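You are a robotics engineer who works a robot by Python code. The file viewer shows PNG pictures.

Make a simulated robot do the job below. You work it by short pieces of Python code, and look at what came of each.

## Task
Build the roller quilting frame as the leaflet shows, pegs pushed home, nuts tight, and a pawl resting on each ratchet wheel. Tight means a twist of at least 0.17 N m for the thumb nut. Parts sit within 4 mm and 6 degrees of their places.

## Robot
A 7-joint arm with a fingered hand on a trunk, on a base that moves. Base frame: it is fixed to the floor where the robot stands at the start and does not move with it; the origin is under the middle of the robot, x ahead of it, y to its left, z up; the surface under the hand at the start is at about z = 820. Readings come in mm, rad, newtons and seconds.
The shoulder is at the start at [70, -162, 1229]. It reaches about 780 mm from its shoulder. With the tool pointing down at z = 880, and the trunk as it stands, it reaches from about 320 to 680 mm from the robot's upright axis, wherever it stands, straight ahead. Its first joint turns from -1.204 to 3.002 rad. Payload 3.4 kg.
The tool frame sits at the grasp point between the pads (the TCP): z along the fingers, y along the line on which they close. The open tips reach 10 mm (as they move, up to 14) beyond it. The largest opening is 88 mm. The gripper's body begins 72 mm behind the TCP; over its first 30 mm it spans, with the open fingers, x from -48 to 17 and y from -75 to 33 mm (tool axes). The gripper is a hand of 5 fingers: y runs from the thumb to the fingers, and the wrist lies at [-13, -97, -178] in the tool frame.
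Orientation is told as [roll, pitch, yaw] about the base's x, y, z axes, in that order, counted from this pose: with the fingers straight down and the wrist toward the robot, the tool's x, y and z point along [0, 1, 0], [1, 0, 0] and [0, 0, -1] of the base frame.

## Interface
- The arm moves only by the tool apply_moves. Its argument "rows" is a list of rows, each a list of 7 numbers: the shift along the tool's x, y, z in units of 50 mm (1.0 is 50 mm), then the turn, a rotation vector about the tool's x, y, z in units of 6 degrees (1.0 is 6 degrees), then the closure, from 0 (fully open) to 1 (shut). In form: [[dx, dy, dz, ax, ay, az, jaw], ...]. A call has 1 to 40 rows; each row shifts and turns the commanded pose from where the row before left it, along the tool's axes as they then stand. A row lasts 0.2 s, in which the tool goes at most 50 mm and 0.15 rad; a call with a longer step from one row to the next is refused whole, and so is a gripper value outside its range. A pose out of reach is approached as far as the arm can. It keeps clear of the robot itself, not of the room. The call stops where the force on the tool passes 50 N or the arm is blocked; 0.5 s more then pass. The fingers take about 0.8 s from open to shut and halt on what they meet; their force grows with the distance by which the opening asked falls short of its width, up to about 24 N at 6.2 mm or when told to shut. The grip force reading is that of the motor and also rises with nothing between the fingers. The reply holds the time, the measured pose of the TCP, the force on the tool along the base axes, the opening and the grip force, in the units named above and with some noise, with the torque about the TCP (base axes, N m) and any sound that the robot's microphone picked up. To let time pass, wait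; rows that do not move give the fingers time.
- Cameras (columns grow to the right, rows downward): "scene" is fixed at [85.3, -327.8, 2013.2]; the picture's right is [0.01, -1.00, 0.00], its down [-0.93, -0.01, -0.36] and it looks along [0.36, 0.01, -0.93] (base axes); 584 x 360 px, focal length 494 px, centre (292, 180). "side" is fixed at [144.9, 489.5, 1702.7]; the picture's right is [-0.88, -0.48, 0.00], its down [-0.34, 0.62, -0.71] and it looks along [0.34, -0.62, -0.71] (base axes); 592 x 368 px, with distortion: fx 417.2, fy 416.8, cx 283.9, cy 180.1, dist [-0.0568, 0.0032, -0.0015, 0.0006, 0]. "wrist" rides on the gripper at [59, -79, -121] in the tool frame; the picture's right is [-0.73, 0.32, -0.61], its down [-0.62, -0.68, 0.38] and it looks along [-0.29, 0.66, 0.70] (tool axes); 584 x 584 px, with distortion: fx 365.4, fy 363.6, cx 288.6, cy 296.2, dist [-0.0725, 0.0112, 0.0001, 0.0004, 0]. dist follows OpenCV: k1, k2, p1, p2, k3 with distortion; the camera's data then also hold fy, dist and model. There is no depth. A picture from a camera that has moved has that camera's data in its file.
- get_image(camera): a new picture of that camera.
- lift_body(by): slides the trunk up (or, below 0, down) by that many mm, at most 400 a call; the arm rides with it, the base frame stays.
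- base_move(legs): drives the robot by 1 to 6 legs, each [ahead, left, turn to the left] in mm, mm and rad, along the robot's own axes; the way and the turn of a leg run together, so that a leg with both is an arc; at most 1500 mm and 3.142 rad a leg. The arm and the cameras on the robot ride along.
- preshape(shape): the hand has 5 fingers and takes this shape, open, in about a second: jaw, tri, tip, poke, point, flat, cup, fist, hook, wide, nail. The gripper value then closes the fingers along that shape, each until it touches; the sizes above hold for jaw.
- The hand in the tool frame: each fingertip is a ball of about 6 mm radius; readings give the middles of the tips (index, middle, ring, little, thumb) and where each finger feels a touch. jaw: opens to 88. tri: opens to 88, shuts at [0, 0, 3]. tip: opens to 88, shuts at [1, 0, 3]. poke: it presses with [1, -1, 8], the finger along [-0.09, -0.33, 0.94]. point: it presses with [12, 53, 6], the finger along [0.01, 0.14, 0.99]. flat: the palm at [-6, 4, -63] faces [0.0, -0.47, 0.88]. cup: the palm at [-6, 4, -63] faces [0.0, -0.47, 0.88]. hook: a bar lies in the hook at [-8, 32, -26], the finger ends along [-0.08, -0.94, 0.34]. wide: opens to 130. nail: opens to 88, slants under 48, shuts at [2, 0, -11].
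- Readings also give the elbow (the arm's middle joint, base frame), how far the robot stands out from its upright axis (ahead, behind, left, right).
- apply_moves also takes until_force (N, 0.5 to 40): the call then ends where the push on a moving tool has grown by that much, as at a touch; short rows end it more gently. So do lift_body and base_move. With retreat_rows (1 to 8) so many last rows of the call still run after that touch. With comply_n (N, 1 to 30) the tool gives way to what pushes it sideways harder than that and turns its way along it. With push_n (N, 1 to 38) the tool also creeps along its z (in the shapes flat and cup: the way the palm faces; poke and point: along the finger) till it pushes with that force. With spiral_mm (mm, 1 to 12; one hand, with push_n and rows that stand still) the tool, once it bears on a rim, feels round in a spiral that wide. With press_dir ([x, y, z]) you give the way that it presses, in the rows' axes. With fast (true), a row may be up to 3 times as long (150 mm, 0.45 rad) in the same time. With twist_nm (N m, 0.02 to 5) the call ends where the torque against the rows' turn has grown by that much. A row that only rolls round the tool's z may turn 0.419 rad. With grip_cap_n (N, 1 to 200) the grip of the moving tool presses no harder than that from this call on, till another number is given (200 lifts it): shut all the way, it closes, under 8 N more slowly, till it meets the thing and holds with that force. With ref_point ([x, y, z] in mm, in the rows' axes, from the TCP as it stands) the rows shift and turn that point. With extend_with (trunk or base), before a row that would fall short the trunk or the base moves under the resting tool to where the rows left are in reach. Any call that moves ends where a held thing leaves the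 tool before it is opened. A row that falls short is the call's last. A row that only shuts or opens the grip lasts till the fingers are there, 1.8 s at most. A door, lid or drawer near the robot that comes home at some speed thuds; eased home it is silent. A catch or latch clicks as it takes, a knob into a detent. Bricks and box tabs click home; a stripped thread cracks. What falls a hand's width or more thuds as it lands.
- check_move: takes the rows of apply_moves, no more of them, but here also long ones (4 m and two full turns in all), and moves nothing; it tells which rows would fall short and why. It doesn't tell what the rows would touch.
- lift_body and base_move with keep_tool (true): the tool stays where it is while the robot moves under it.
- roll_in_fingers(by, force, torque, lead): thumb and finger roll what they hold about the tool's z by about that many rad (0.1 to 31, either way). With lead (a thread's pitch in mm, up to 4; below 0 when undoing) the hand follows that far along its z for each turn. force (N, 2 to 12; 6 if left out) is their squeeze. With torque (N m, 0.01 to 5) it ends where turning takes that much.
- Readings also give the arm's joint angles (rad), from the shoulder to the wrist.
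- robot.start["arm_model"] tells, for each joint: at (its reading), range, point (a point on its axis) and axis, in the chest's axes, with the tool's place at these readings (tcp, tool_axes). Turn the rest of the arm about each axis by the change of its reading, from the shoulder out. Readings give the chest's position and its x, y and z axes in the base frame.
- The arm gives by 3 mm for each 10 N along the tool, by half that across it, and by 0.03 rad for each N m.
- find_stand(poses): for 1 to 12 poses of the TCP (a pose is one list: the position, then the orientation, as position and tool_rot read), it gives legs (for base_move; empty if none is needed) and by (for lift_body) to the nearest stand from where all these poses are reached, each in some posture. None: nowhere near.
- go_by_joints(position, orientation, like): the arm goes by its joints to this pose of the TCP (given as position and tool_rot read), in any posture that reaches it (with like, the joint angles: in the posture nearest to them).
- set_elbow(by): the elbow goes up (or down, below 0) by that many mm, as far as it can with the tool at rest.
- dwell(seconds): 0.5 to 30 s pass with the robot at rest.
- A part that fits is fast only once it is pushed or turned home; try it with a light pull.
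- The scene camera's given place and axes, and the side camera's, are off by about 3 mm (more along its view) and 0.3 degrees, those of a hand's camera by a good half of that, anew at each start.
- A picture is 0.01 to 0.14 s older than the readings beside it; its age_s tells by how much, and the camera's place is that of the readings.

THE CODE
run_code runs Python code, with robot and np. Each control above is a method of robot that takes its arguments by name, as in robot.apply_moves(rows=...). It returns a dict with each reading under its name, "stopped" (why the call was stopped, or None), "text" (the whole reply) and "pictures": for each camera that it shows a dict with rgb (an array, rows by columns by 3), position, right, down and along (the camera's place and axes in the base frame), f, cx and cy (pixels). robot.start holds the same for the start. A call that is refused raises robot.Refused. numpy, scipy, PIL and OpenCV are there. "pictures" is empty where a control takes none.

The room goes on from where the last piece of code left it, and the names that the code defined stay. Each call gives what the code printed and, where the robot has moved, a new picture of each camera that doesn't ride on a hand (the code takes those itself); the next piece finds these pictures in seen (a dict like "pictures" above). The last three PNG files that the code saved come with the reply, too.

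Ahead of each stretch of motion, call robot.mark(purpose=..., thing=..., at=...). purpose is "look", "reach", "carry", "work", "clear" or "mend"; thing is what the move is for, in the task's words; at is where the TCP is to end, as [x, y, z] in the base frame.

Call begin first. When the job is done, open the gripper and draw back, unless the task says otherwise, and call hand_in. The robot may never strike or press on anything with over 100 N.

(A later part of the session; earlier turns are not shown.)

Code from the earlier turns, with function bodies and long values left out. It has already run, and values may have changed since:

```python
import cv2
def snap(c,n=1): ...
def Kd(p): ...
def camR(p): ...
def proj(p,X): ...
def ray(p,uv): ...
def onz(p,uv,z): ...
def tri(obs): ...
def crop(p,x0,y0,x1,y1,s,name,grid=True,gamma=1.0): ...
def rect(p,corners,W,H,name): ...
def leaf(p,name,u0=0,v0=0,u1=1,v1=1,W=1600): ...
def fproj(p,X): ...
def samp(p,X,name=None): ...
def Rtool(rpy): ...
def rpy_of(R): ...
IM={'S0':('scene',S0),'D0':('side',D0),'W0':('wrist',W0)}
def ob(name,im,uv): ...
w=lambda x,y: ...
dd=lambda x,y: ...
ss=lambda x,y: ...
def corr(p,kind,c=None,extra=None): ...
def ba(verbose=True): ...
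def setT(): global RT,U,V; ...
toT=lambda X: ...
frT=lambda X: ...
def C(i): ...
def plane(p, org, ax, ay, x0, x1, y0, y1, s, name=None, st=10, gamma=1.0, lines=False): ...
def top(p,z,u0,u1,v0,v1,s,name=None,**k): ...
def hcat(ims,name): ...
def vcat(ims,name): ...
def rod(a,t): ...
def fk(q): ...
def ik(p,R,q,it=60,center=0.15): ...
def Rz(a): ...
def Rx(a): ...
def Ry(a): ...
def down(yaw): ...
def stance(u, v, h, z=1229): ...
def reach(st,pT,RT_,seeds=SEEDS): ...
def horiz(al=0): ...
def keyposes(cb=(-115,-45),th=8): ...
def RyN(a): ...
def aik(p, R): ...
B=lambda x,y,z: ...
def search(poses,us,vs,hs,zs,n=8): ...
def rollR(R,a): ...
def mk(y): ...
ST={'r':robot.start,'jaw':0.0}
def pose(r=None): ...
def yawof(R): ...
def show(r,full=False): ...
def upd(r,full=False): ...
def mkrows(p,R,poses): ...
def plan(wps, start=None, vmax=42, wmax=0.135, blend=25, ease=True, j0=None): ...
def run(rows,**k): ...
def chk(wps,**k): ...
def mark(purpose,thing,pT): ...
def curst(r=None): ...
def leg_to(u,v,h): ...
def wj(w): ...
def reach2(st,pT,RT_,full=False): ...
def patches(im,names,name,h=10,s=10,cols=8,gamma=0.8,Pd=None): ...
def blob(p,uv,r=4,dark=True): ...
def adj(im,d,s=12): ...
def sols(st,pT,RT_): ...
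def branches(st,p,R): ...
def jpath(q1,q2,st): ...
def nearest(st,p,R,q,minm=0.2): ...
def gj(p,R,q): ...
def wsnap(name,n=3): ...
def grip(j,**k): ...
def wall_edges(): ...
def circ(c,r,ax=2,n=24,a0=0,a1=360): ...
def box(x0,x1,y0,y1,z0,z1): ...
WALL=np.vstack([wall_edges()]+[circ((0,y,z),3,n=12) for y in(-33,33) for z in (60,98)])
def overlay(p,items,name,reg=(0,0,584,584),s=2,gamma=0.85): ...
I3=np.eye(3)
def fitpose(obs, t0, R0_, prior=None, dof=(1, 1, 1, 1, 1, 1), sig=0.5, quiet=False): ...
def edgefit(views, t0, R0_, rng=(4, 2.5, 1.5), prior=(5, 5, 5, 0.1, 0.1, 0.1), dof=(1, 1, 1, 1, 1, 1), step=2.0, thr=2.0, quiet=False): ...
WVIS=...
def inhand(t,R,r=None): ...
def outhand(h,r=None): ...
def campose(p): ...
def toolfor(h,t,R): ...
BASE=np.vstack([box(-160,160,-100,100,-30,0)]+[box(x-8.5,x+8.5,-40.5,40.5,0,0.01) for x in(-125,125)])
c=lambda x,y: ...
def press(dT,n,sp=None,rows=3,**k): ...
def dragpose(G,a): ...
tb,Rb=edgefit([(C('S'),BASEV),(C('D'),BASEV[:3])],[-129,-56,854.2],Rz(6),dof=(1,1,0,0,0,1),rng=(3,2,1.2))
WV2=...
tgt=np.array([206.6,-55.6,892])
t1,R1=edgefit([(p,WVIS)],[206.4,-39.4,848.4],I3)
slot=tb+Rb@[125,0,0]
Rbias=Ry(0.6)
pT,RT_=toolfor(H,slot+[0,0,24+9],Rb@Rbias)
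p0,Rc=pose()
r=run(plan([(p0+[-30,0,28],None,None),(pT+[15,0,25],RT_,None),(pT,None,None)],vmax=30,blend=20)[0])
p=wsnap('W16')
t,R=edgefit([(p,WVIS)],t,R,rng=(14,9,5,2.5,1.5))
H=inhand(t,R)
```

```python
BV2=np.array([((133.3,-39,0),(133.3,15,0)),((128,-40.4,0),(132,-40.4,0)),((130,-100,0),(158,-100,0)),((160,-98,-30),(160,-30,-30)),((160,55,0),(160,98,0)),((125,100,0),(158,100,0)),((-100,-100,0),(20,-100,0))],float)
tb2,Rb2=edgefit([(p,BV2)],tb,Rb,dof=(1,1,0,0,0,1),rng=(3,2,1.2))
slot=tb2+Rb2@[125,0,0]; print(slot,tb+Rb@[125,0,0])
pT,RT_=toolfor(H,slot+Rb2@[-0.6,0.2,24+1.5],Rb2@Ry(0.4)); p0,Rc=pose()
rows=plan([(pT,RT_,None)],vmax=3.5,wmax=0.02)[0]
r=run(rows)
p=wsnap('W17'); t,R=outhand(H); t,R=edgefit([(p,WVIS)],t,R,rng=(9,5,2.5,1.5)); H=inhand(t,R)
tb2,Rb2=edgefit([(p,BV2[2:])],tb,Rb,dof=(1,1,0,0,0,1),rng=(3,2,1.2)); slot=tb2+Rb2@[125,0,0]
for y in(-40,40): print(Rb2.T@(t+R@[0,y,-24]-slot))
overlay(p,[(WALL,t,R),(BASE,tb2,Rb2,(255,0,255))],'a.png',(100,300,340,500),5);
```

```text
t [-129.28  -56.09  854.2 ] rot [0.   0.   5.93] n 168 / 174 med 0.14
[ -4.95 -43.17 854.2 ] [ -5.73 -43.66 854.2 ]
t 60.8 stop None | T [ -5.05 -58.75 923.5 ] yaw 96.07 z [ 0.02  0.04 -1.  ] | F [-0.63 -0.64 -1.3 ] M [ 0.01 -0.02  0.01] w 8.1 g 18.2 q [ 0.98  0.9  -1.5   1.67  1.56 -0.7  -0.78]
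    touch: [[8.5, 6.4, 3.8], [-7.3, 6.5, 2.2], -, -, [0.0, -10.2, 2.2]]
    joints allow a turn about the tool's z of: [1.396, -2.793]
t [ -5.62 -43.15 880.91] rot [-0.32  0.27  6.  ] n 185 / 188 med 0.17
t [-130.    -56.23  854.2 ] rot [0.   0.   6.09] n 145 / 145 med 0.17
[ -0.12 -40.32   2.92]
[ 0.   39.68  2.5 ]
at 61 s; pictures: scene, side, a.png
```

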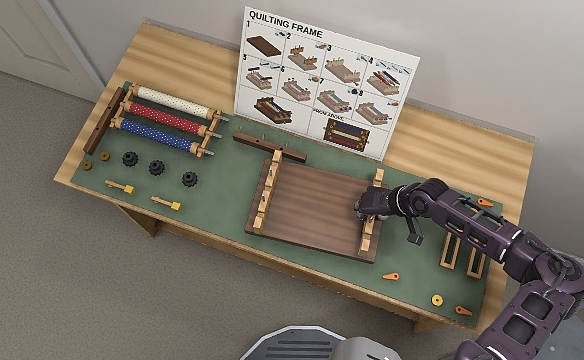

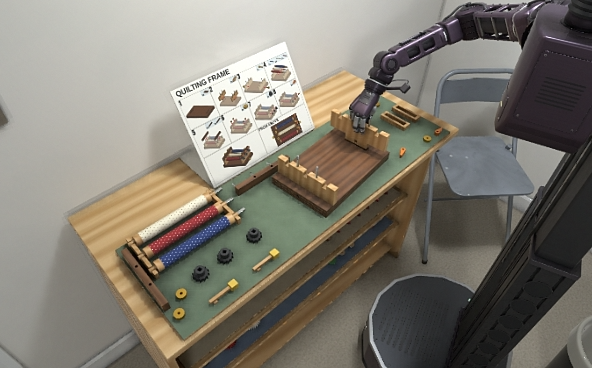

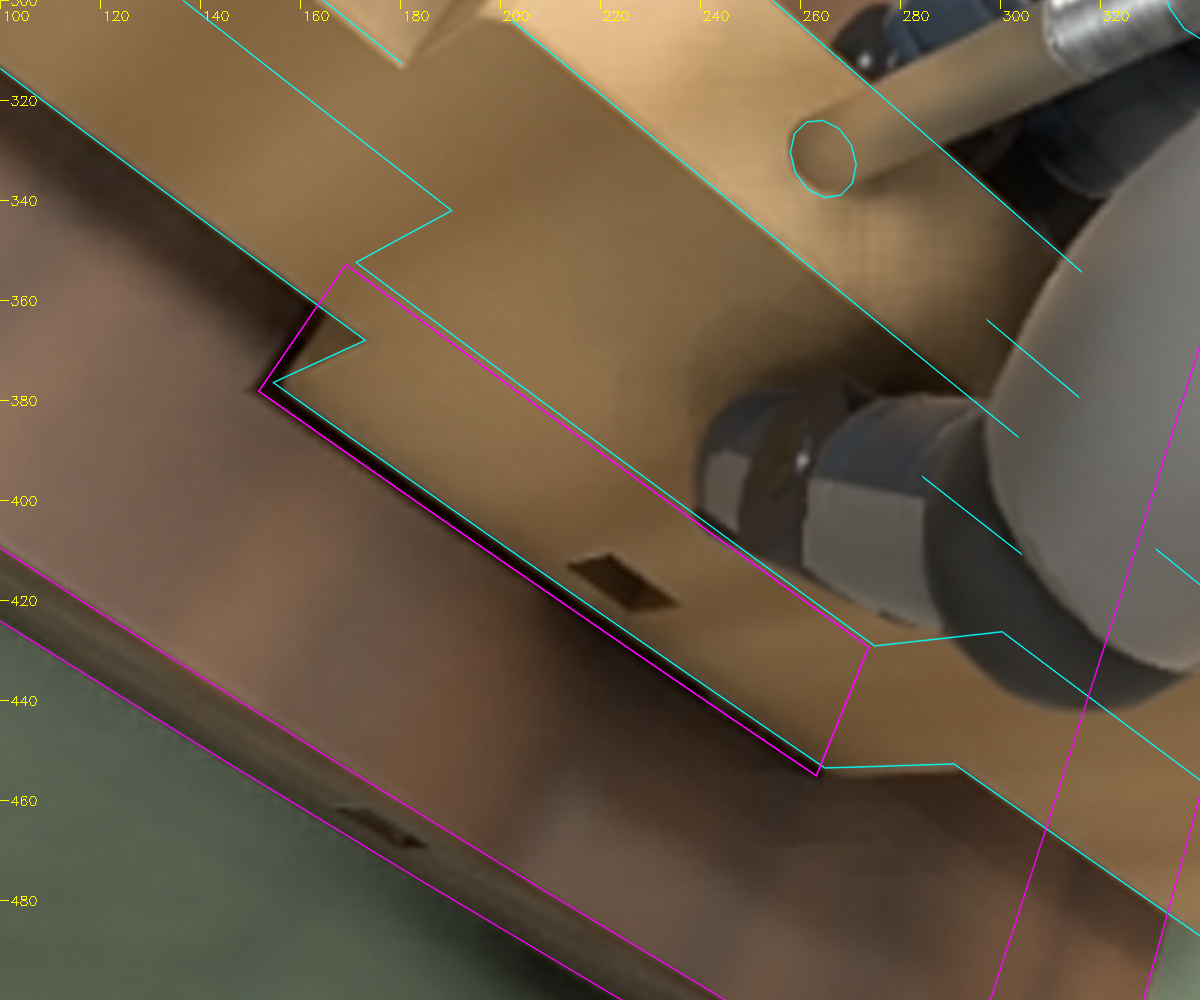

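```python
p0,Rc=pose(); p1=p0+Rb2@[-0.3,0.5,0]
rows=mkrows(p0,Rc,[(p1-[0,0,d],Rc,1) for d in (1.5,3,4.5,6,8,11,15,19,23,26,28,30)])
r=run(rows,until_force=6)
if pose()[0][2]>903:
    mark('work','side wall',[-5,-59,897]); r=press([0,0,-1],12,2)
p=wsnap('W18'); t,R=outhand(H); print(t); t,R=edgefit([(p,WVIS)],t,R,rng=(9,5,2.5,1.5))
overlay(p,[(WALL,t,R),(BASE,tb,Rb,(255,0,255))],'a.png',(0,100,500,584),2.4);
```

```text
t 63.6 stop None | T [ -5.8 -56.9 895.5] yaw 95.84 z [ 0.02  0.04 -1.  ] | F [ 0.71 -1.13  3.7 ] M [-0.02  0.02 -0.03] w 8.7 g 18.0 q [ 0.93  0.85 -1.5   1.58  1.58 -0.66 -0.84]
    touch: [[7.4, 5.9, 2.4], [-6.8, 5.3, 2.4], -, -, [0.7, -10.8, 2.1]]
    joints allow a turn about the tool's z of: [0.175, -2.618]
[ -6.35 -41.3  852.91]
t [ -5.7  -41.98 852.01] rot [-0.14 -0.12  6.22] n 183 / 188 med 0.18
at 64 s; pictures: scene, side, a.png
```

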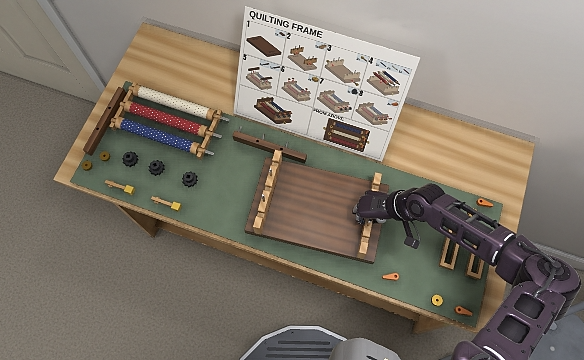

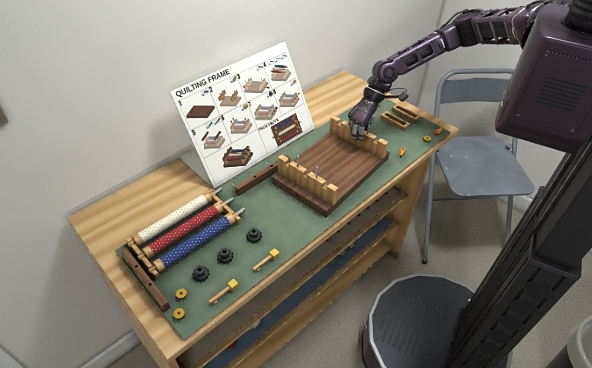

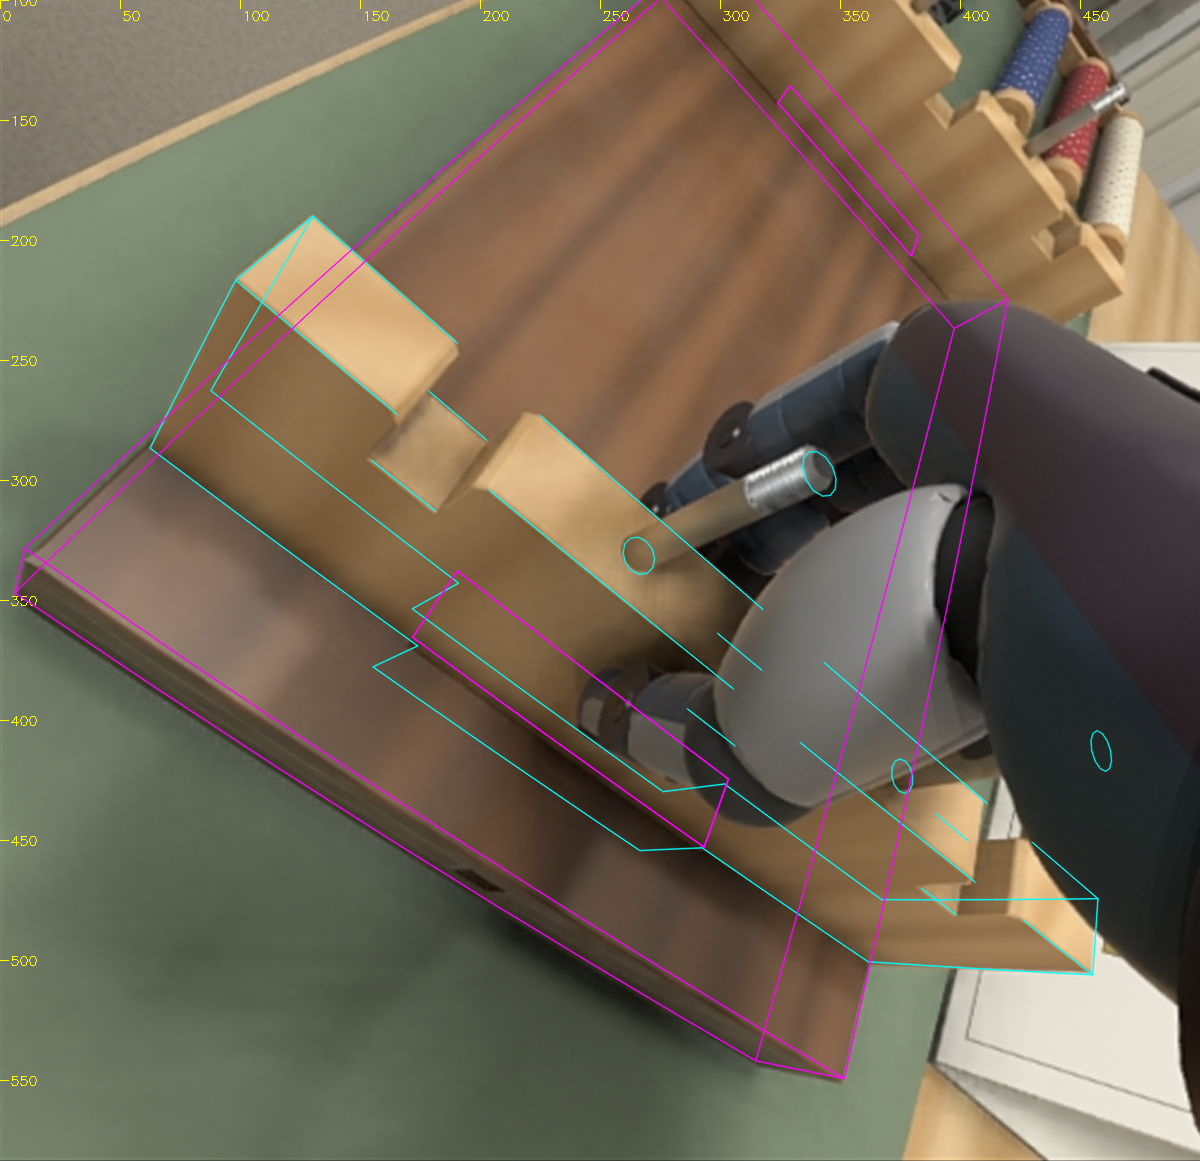

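```python
tb=np.array([-129.8,-56.1,854.2]); Rb=Rz(6.0); th=6.0; cb=tb[:2]
HS=[0,19,35,50,65]; ZS=[1229,1324,1380,1440]; VS=[-610,-560,-515]
pR={'peg1':[([-594,-171,836],down(0))],'pegR':[(B(232,0,843),down(th))],'pegRin':[(B(170,0,843),down(th))]}
pL2={'peg2_180':[([-464,-171,836],down(180))],'peg2_180up':[([-464,-171,900],down(180))],'pegL':[(B(-232,0,843),down(th))],'pegLin':[(B(-170,0,843),down(th))]}
pL1={'peg2':[([-464,-171,836],down(0))],'pegL':[(B(-232,0,843),down(180+th))],'pegLin':[(B(-170,0,843),down(180+th))]}
for d in (pR,pL2,pL1,{**pR,**pL2},{**pR,**pL1}): o=search(d,range(-700,-100,25),VS,HS,ZS,4)
pR2={'peg2':[([-464,-171,836],down(0))],'pegR':[(B(232,0,843),down(th))],'pegRin':[(B(170,0,843),down(th))]}
pL3={'peg1_180':[([-594,-171,836],down(180))],'peg1_180up':[([-594,-171,900],down(180))],'pegL':[(B(-232,0,843),down(th))],'pegLin':[(B(-170,0,843),down(th))]}
for d in (pR2,pL3,{**pR2,**pL3}): o=search(d,range(-700,-100,25),VS,HS,ZS,4)
```

```text
['peg1', 'pegR', 'pegRin']
0.39 (-150, -610, 65, 1324) [0.39 0.7  0.54]
0.38 (-175, -560, 65, 1380) [0.38 0.65 0.58]
0.36 (-200, -610, 50, 1324) [0.36 0.89 0.6 ]
0.35 (-200, -560, 65, 1380) [0.35 0.61 0.65]
['peg2_180', 'peg2_180up', 'pegL', 'pegLin']
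0.66 (-600, -515, 50, 1440) [0.67 0.7  0.66 0.73]
0.61 (-625, -515, 50, 1440) [0.67 0.68 0.72 0.61]
0.61 (-425, -515, 50, 1440) [0.61 0.62 0.67 0.69]
0.6 (-450, -515, 50, 1440) [0.63 0.6  0.67 0.63]
['peg2', 'pegL', 'pegLin']
0.44 (-475, -515, 50, 1380) [0.48 0.45 0.44]
0.43 (-450, -515, 50, 1380) [0.44 0.45 0.43]
0.43 (-500, -515, 50, 1380) [0.43 0.47 0.43]
0.42 (-375, -515, 65, 1440) [0.43 0.46 0.42]
['peg1', 'pegR', 'pegRin', 'peg2_180', 'peg2_180up', 'pegL', 'pegLin']
0.35 (-200, -560, 65, 1380) [0.35 0.61 0.65 0.36 0.45 0.4  0.48]
0.32 (-250, -560, 50, 1380) [0.32 0.53 0.82 0.32 0.39 0.41 0.51]
0.31 (-225, -560, 65, 1380) [0.31 0.39 0.63 0.44 0.48 0.42 0.51]
0.3 (-175, -515, 65, 1380) [0.31 0.52 0.51 0.47 0.52 0.3  0.4 ]
['peg1', 'pegR', 'pegRin', 'peg2', 'pegL', 'pegLin']
0.17 (-150, -560, 65, 1324) [0.3  0.55 0.47 0.17 0.17 0.26]
0.17 (-225, -560, 65, 1380) [0.31 0.39 0.63 0.17 0.21 0.28]
0.17 (-175, -515, 65, 1380) [0.31 0.52 0.51 0.17 0.34 0.42]
0.16 (-200, -515, 50, 1380) [0.19 0.71 0.55 0.16 0.24 0.34]
['peg2', 'pegR', 'pegRin']
0.41 (-125, -560, 65, 1440) [0.41 0.56 0.58]
0.41 (-125, -610, 50, 1380) [0.41 0.74 0.78]
0.39 (-175, -560, 50, 1440) [0.39 0.48 0.76]
0.38 (-150, -560, 65, 1440) [0.39 0.38 0.67]
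['peg1_180', 'peg1_180up', 'pegL', 'pegLin']
0.63 (-600, -515, 50, 1440) [0.63 0.64 0.66 0.73]
0.61 (-625, -515, 50, 1440) [0.64 0.62 0.72 0.61]
0.6 (-675, -515, 50, 1380) [0.67 0.6  0.61 0.6 ]
0.59 (-625, -515, 50, 1380) [0.63 0.6  0.59 0.61]
['peg2', 'pegR', 'pegRin', 'peg1_180', 'peg1_180up', 'pegL', 'pegLin']
0.08 (-250, -560, 65, 1324) [0.08 0.48 0.52 0.18 0.3  0.26 0.35]
0.07 (-400, -515, 19, 1324) [0.07 0.27 0.84 0.23 0.3  0.33 0.41]
0.06 (-325, -515, 19, 1229) [0.06 0.59 0.57 0.06 0.13 0.12 0.18]
0.05 (-375, -610, 35, 1229) [0.05 0.26 0.45 0.12 0.13 0.36 0.49]
at 64 s; pictures: none, as the robot has not moved
```

```python
st=stance(-240,-555,50,1380)
for nm,p_,R_ in [('hov',[-464,-171,920],down(180)),('peg2',[-464,-171,836],down(180)),('mid',[-420,-130,900],down(135)),('mid',[-400,-110,900],down(90)),('mid',[-380,-100,900],down(45)),('pegL',B(-232,0,843),down(th)),('in',B(-170,0,843),down(th)),('peg1',[-594,-171,836],down(0)),('mid',[-250,-150,1000],down(0)),('pegR',B(232,0,843),down(th)),('blue',[-595,-11,850],down(0)),('cream',[-595,93,850],down(0))]:
    print(nm); branches(st,p_,R_)
print(leg_to(-240,-555,50))
```

```text
hov
   A 0.40 [ 1.24  0.58 -2.11  1.15  2.38 -1.01 -2.13] [-290. -112. 1278.] n ok 9
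   B 0.40 [ 1.24  0.58 -2.11  1.15 -0.76  1.01  1.01] [-290. -112. 1278.] n ok 9
peg2
   A 0.30 [ 1.01  0.34 -2.14  0.62  2.57 -1.1  -2.42] [-327. -169. 1207.] n ok 9
   B 0.32 [ 1.01  0.34 -2.14  0.62 -0.58  1.1   0.73] [-327. -169. 1207.] n ok 10
mid
   A 0.72 [ 0.9   0.92 -1.65  1.34  2.14 -0.68 -1.58] [-169. -109. 1248.] n ok 13
   B 0.75 [ 1.    0.91 -1.81  1.34 -0.87  0.62  1.49] [-179. -103. 1260.] n ok 15
mid
   A 0.89 [ 0.81  1.09 -1.67  1.63  0.9  -0.2   0.21] [-116. -112. 1261.] n ok 21
   B 0.50 [-0.05  0.64 -0.18  1.63 -2.13  0.92  2.48] [ -88. -239. 1129.] n ok 16
mid
   A 0.62 [ 0.79  1.08 -1.75  1.83 -0.01 -0.8   1.74] [-116. -114. 1256.] n ok 21
   B -0.03 [-0.2   0.32  0.07  1.83 -2.89  0.99 -3.01] [-105. -332. 1088.] n ok 0
pegL
   A 0.39 [-0.12  0.18  0.03  1.58 -0.31 -1.02  0.91] [-150. -351. 1075.] n ok 21
   B 0.03 [-0.12  0.18  0.03  1.58  2.83  1.02 -2.24] [-150. -351. 1075.] n ok 0
in
   A 0.49 [-0.22  0.12  0.27  1.65 -0.21 -0.92  0.66] [-132. -382. 1076.] n ok 22
   B -0.07 [-0.22  0.12  0.27  1.65  2.93  0.92 -2.48] [-132. -382. 1076.] n ok 0
peg1
   A 0.33 [ 1.03 -0.01 -2.23  0.79  0.86 -1.08  2.32] [-404. -244. 1206.] n ok 25
   B 0.33 [ 1.03 -0.01 -2.23  0.79 -2.28  1.08 -0.83] [-404. -244. 1206.] n ok 15
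mid
   A -0.08 [-0.5   0.12  0.3   2.45 -0.17 -1.49  0.69] [ -69. -433. 1099.] n ok 0
   B -0.11 [-0.5   0.12  0.3   2.45  2.98  1.49 -2.45] [ -69. -433. 1099.] n ok 0
pegR
   A 0.62 [-0.05  1.2  -1.85  0.83 -1.24 -0.7  -2.39] [  -2. -185. 1244.] n ok 21
   B 0.63 [-0.47  1.18 -1.07  0.83  1.56  0.52  0.71] [  25. -209. 1249.] n ok 24
blue
  out of reach
cream
  out of reach
[120.6763882078276, 229.57789730449286, 0.541504869442047]
at 64 s; pictures: none, as the robot has not moved
```

```python
mark('clear','side wall',[-6,-57,982])
p0,Rc=pose()
rows=mkrows(p0,Rc,[(p0+[0,0,0.5],Rc,wj(26)),(p0+[0,0,2],Rc,wj(42)),(p0+[0,0,14],Rc,wj(44)),(p0+[0,0,33],Rc,wj(44))])
r=run(rows,grip_cap_n=18)
r=upd(robot.lift_body(by=56))
mark('reach','peg',[-464,-171,838])
r=upd(robot.base_move(legs=[leg_to(-240,-555,50)])); print(curst())
p=wsnap('W19'); crop(p,0,0,584,584,2,'a.png');
```

```text
t 66.4 stop None | T [ -5.44 -57.62 927.  ] yaw 96.01 z [ 0.02  0.05 -1.  ] | F [-0.5 -0.7  0.3] M [-0.   -0.02  0.02] w 43.2 g 0.1 q [ 0.97  0.9  -1.48  1.68  1.55 -0.71 -0.77]
    joints allow a turn about the tool's z of: [1.396, -2.793]
t 67.7 stop None | T [ -4.33 -57.77 982.1 ] yaw 95.95 z [ 0.02  0.04 -1.  ] | F [ 0.64 -0.31  0.2 ] M [-0.01 -0.01  0.  ] w 43.2 g 0.0 q [ 0.98  0.9  -1.49  1.68  1.56 -0.7  -0.77]
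t 70.1 stop None | T [-497.95 -166.31  983.3 ] yaw 126.95 z [-0.    0.05 -1.  ] | F [-0.6   0.21 -0.1 ] M [ 0.   -0.04 -0.01] w 43.3 g 0.0 q [ 0.98  0.91 -1.5   1.68  1.55 -0.7  -0.76]
(array([-243.86, -556.32, 1379.1 ]), array([[-0.77, -0.64, -0.  ],
       [ 0.64, -0.77,  0.  ],
       [-0.  ,  0.  ,  1.  ]]))
at 70 s; pictures: scene, side, a.png
```

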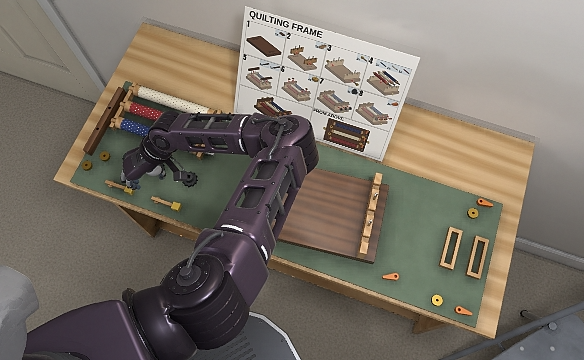

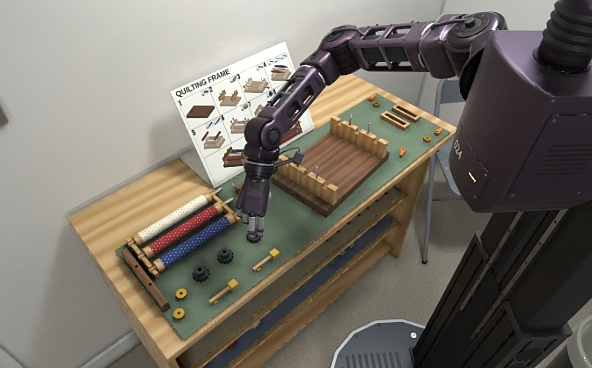

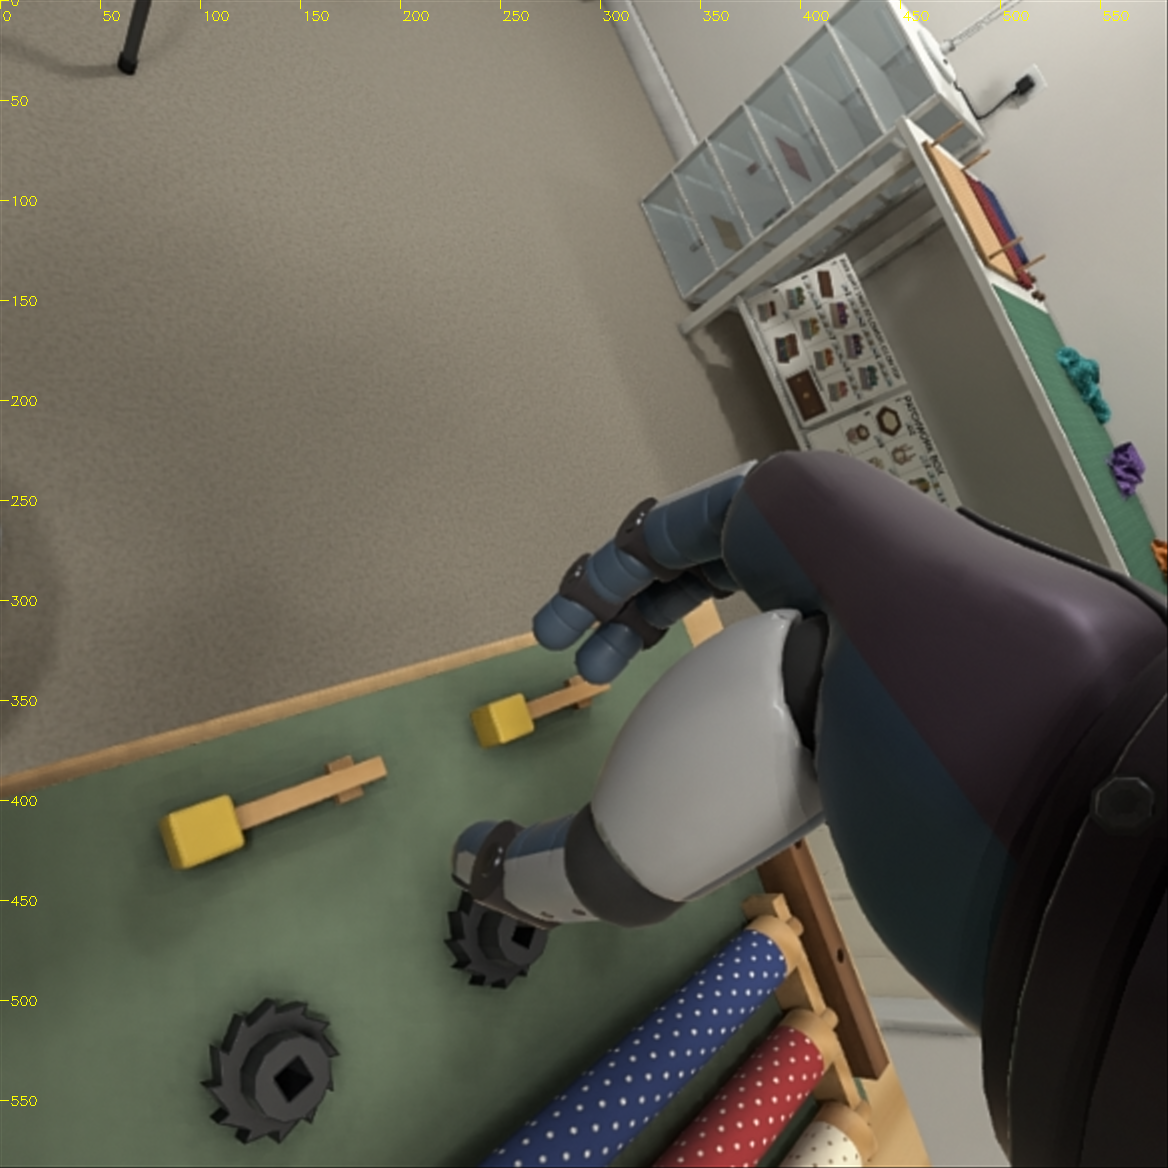

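```python
a=top(p,842.5,-545,-445,-195,-145,12,st=5); b=top(p,837.5,-545,-445,-195,-145,12,st=5); vcat([a,b],'a.png')
a=top(p,851.5,-495,-430,-125,-60,10,st=5,gamma=0.5); b=top(p,834,-495,-430,-125,-60,10,st=5,gamma=0.5); hcat([a,b],'b.png')
wps=[([-464,-171,885],down(180),wj(42)),([-464,-171,838],None,None)]
rows,_=plan(wps,vmax=25); print(robot.check_move(rows=rows)['text'])
```

```text
every row is in reach
fingertips at the last pose, as now bent (base frame): [[426.0, -29.0, 834.0], [431.0, -16.0, 835.0], [467.0, -14.0, 884.0], [472.0, -5.0, 890.0], [482.0, -41.0, 836.0]]
at 70 s; pictures: scene, side, a.png, b.png
```

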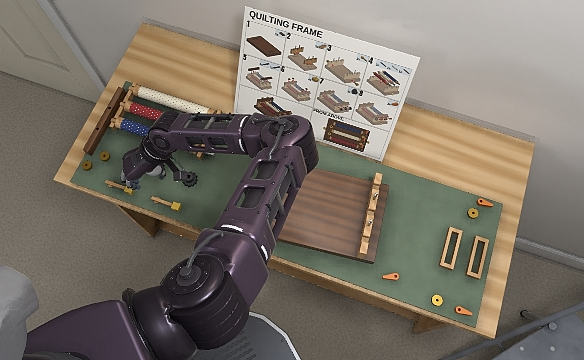

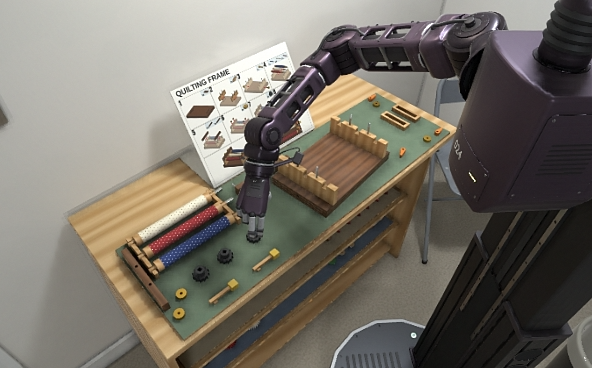

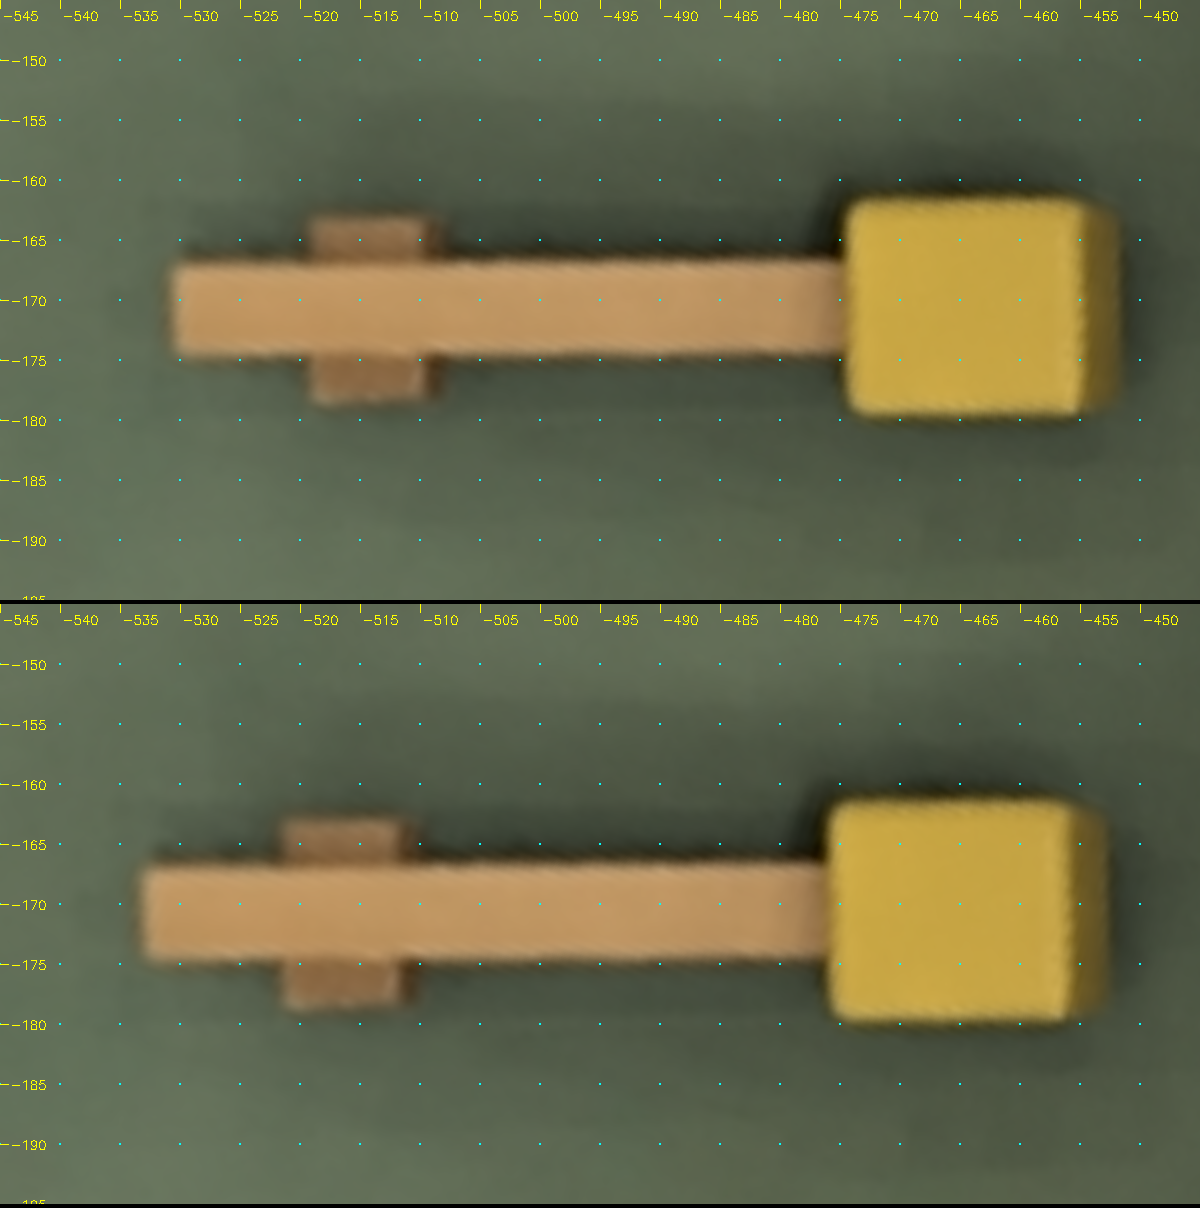

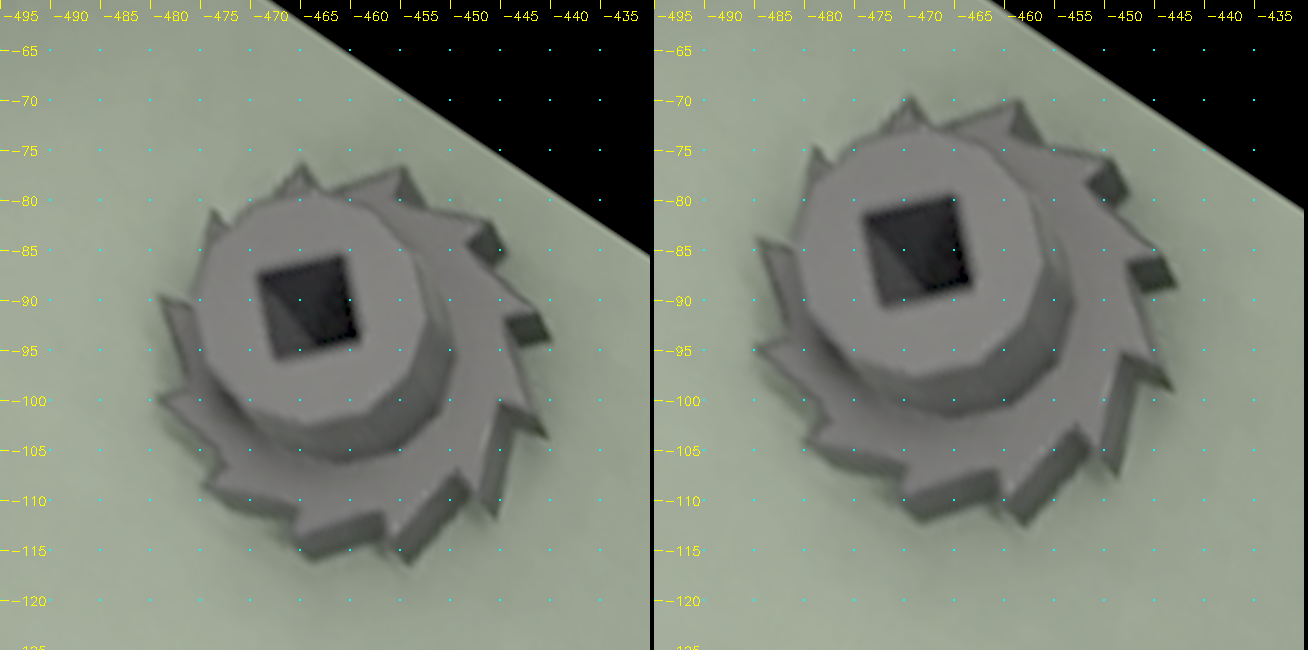

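```python
wps=[([-465,-170.6,880],down(180),wj(36)),([-465,-170.6,837],None,None)]
r=run(plan(wps,vmax=25)[0]); print(r['fingertips'])
p=wsnap('W20')
# peg model: origin head centre, +x toward tip
PEG=np.vstack([box(-10,10,-9,9,-9,9),box(10,68,-4,4,-4,4)])
tp,Rp=np.array([-464.5,-170.6,833.5]),Rz(180.2)
overlay(p,[(PEG,tp,Rp)],'a.png',(180,250,460,530),4.5);
```

```text
t 72.6 stop None | T [-465.18 -169.91  838.3 ] yaw 179.89 z [-0. -0. -1.] | F [-0.57 -0.2   5.2 ] M [-0.1  -0.   -0.01] w 35.8 g 0.2 q [ 0.82  0.4  -1.43  0.65  1.87 -1.27 -2.26]
    touch: [[10.1, 24.9, 10.2], [-10.4, 22.7, 9.6], -, -, -]
    joints allow a turn about the tool's z of: [1.222, -0.349]
[[8.0, 23.1, 2.9], [-7.2, 23.7, 2.6], [-20.6, -6.8, -45.2], [-30.8, -7.4, -51.3], [-0.1, -24.9, 3.0]]
at 73 s; pictures: scene, side, a.png
```

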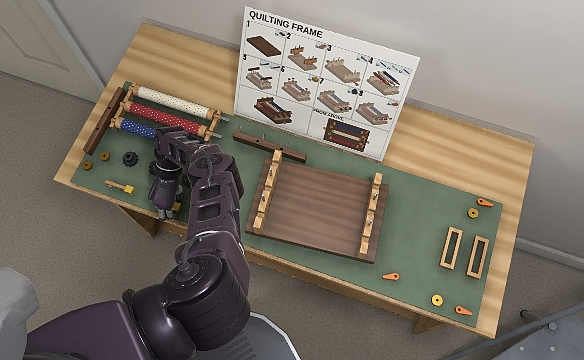

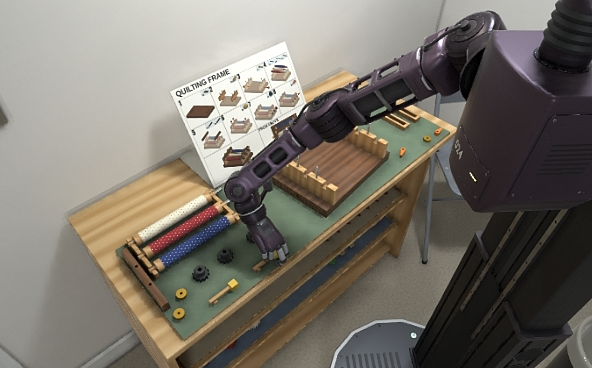

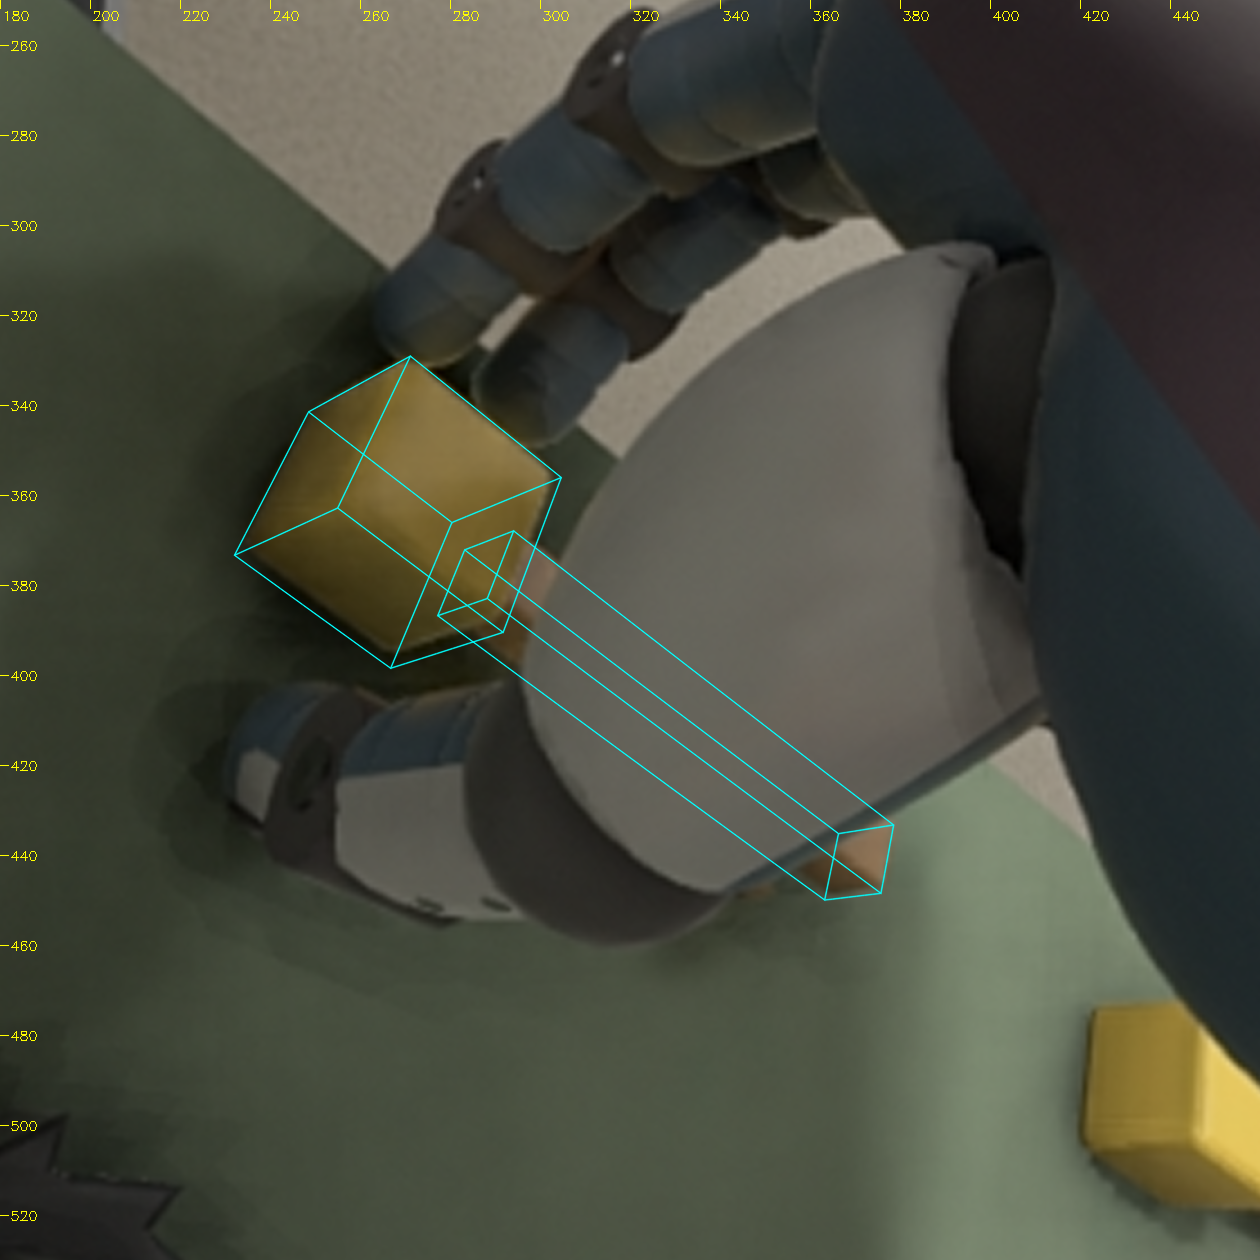

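```python
def tipover(name,reg,s=6,rad=6.0,idx=(0,1,4)):
    p=C(name); r=IM[name][1]['r']; pp,Rt=pose(r); im=crop(p,*reg,s,None,gamma=0.6)
    for i in idx:
        X=frT(pp+Rt@np.array(r['fingertips'][i])); u,v=fproj(p,X); d=np.linalg.norm(X-p['position'])
        cv2.circle(im,(int((u-reg[0])*s),int((v-reg[1])*s)),int(rad/d*365*s),(0,255,255),1)
    return im
hcat([tipover('W20',(210,280,330,460)),tipover('W19',(210,280,330,460))],'a.png')
hcat([tipover('W13',(190,260,340,520),5),tipover('W2',(190,260,340,520),5)],'b.png')
for n in ['W20','W19','W13','W2']:
    q=IM[n][1]; pp,Rt=pose(q['r']); print(n,Rt.T@(toT(q['position'])-pp),Rt.T@(toT(C(n)['position'])-pp),q['r']['fingertips'])
```

```text
W20 [  59.    -79.57 -121.28] [  59.08  -80.24 -121.58] [[8.0, 23.1, 2.9], [-7.2, 23.7, 2.6], [-20.6, -6.8, -45.2], [-30.8, -7.4, -51.3], [-0.1, -24.9, 3.0]]
W19 [  58.71  -78.59 -120.33] [  58.79  -79.25 -120.63] [[7.1, 27.6, 4.1], [-7.3, 28.1, 3.0], [-20.6, -6.8, -45.2], [-30.8, -7.4, -51.3], [-0.1, -29.1, 2.2]]
W13 [  56.55  -78.68 -121.37] [  56.63  -79.34 -121.67] [[8.5, 49.3, 1.9], [-6.8, 50.2, 3.0], [-21.9, -7.1, -41.8], [-30.7, -8.0, -47.4], [0.0, -49.6, 1.4]]
W2 [  57.74  -78.97 -122.17] [  57.82  -79.63 -122.48] [[5.4, 47.8, 2.2], [-9.2, 49.7, 2.9], [-23.3, 50.4, 0.7], [-35.9, 48.3, -15.8], [0.1, -49.4, 1.2]]
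at 73 s; pictures: a.png, b.png
```

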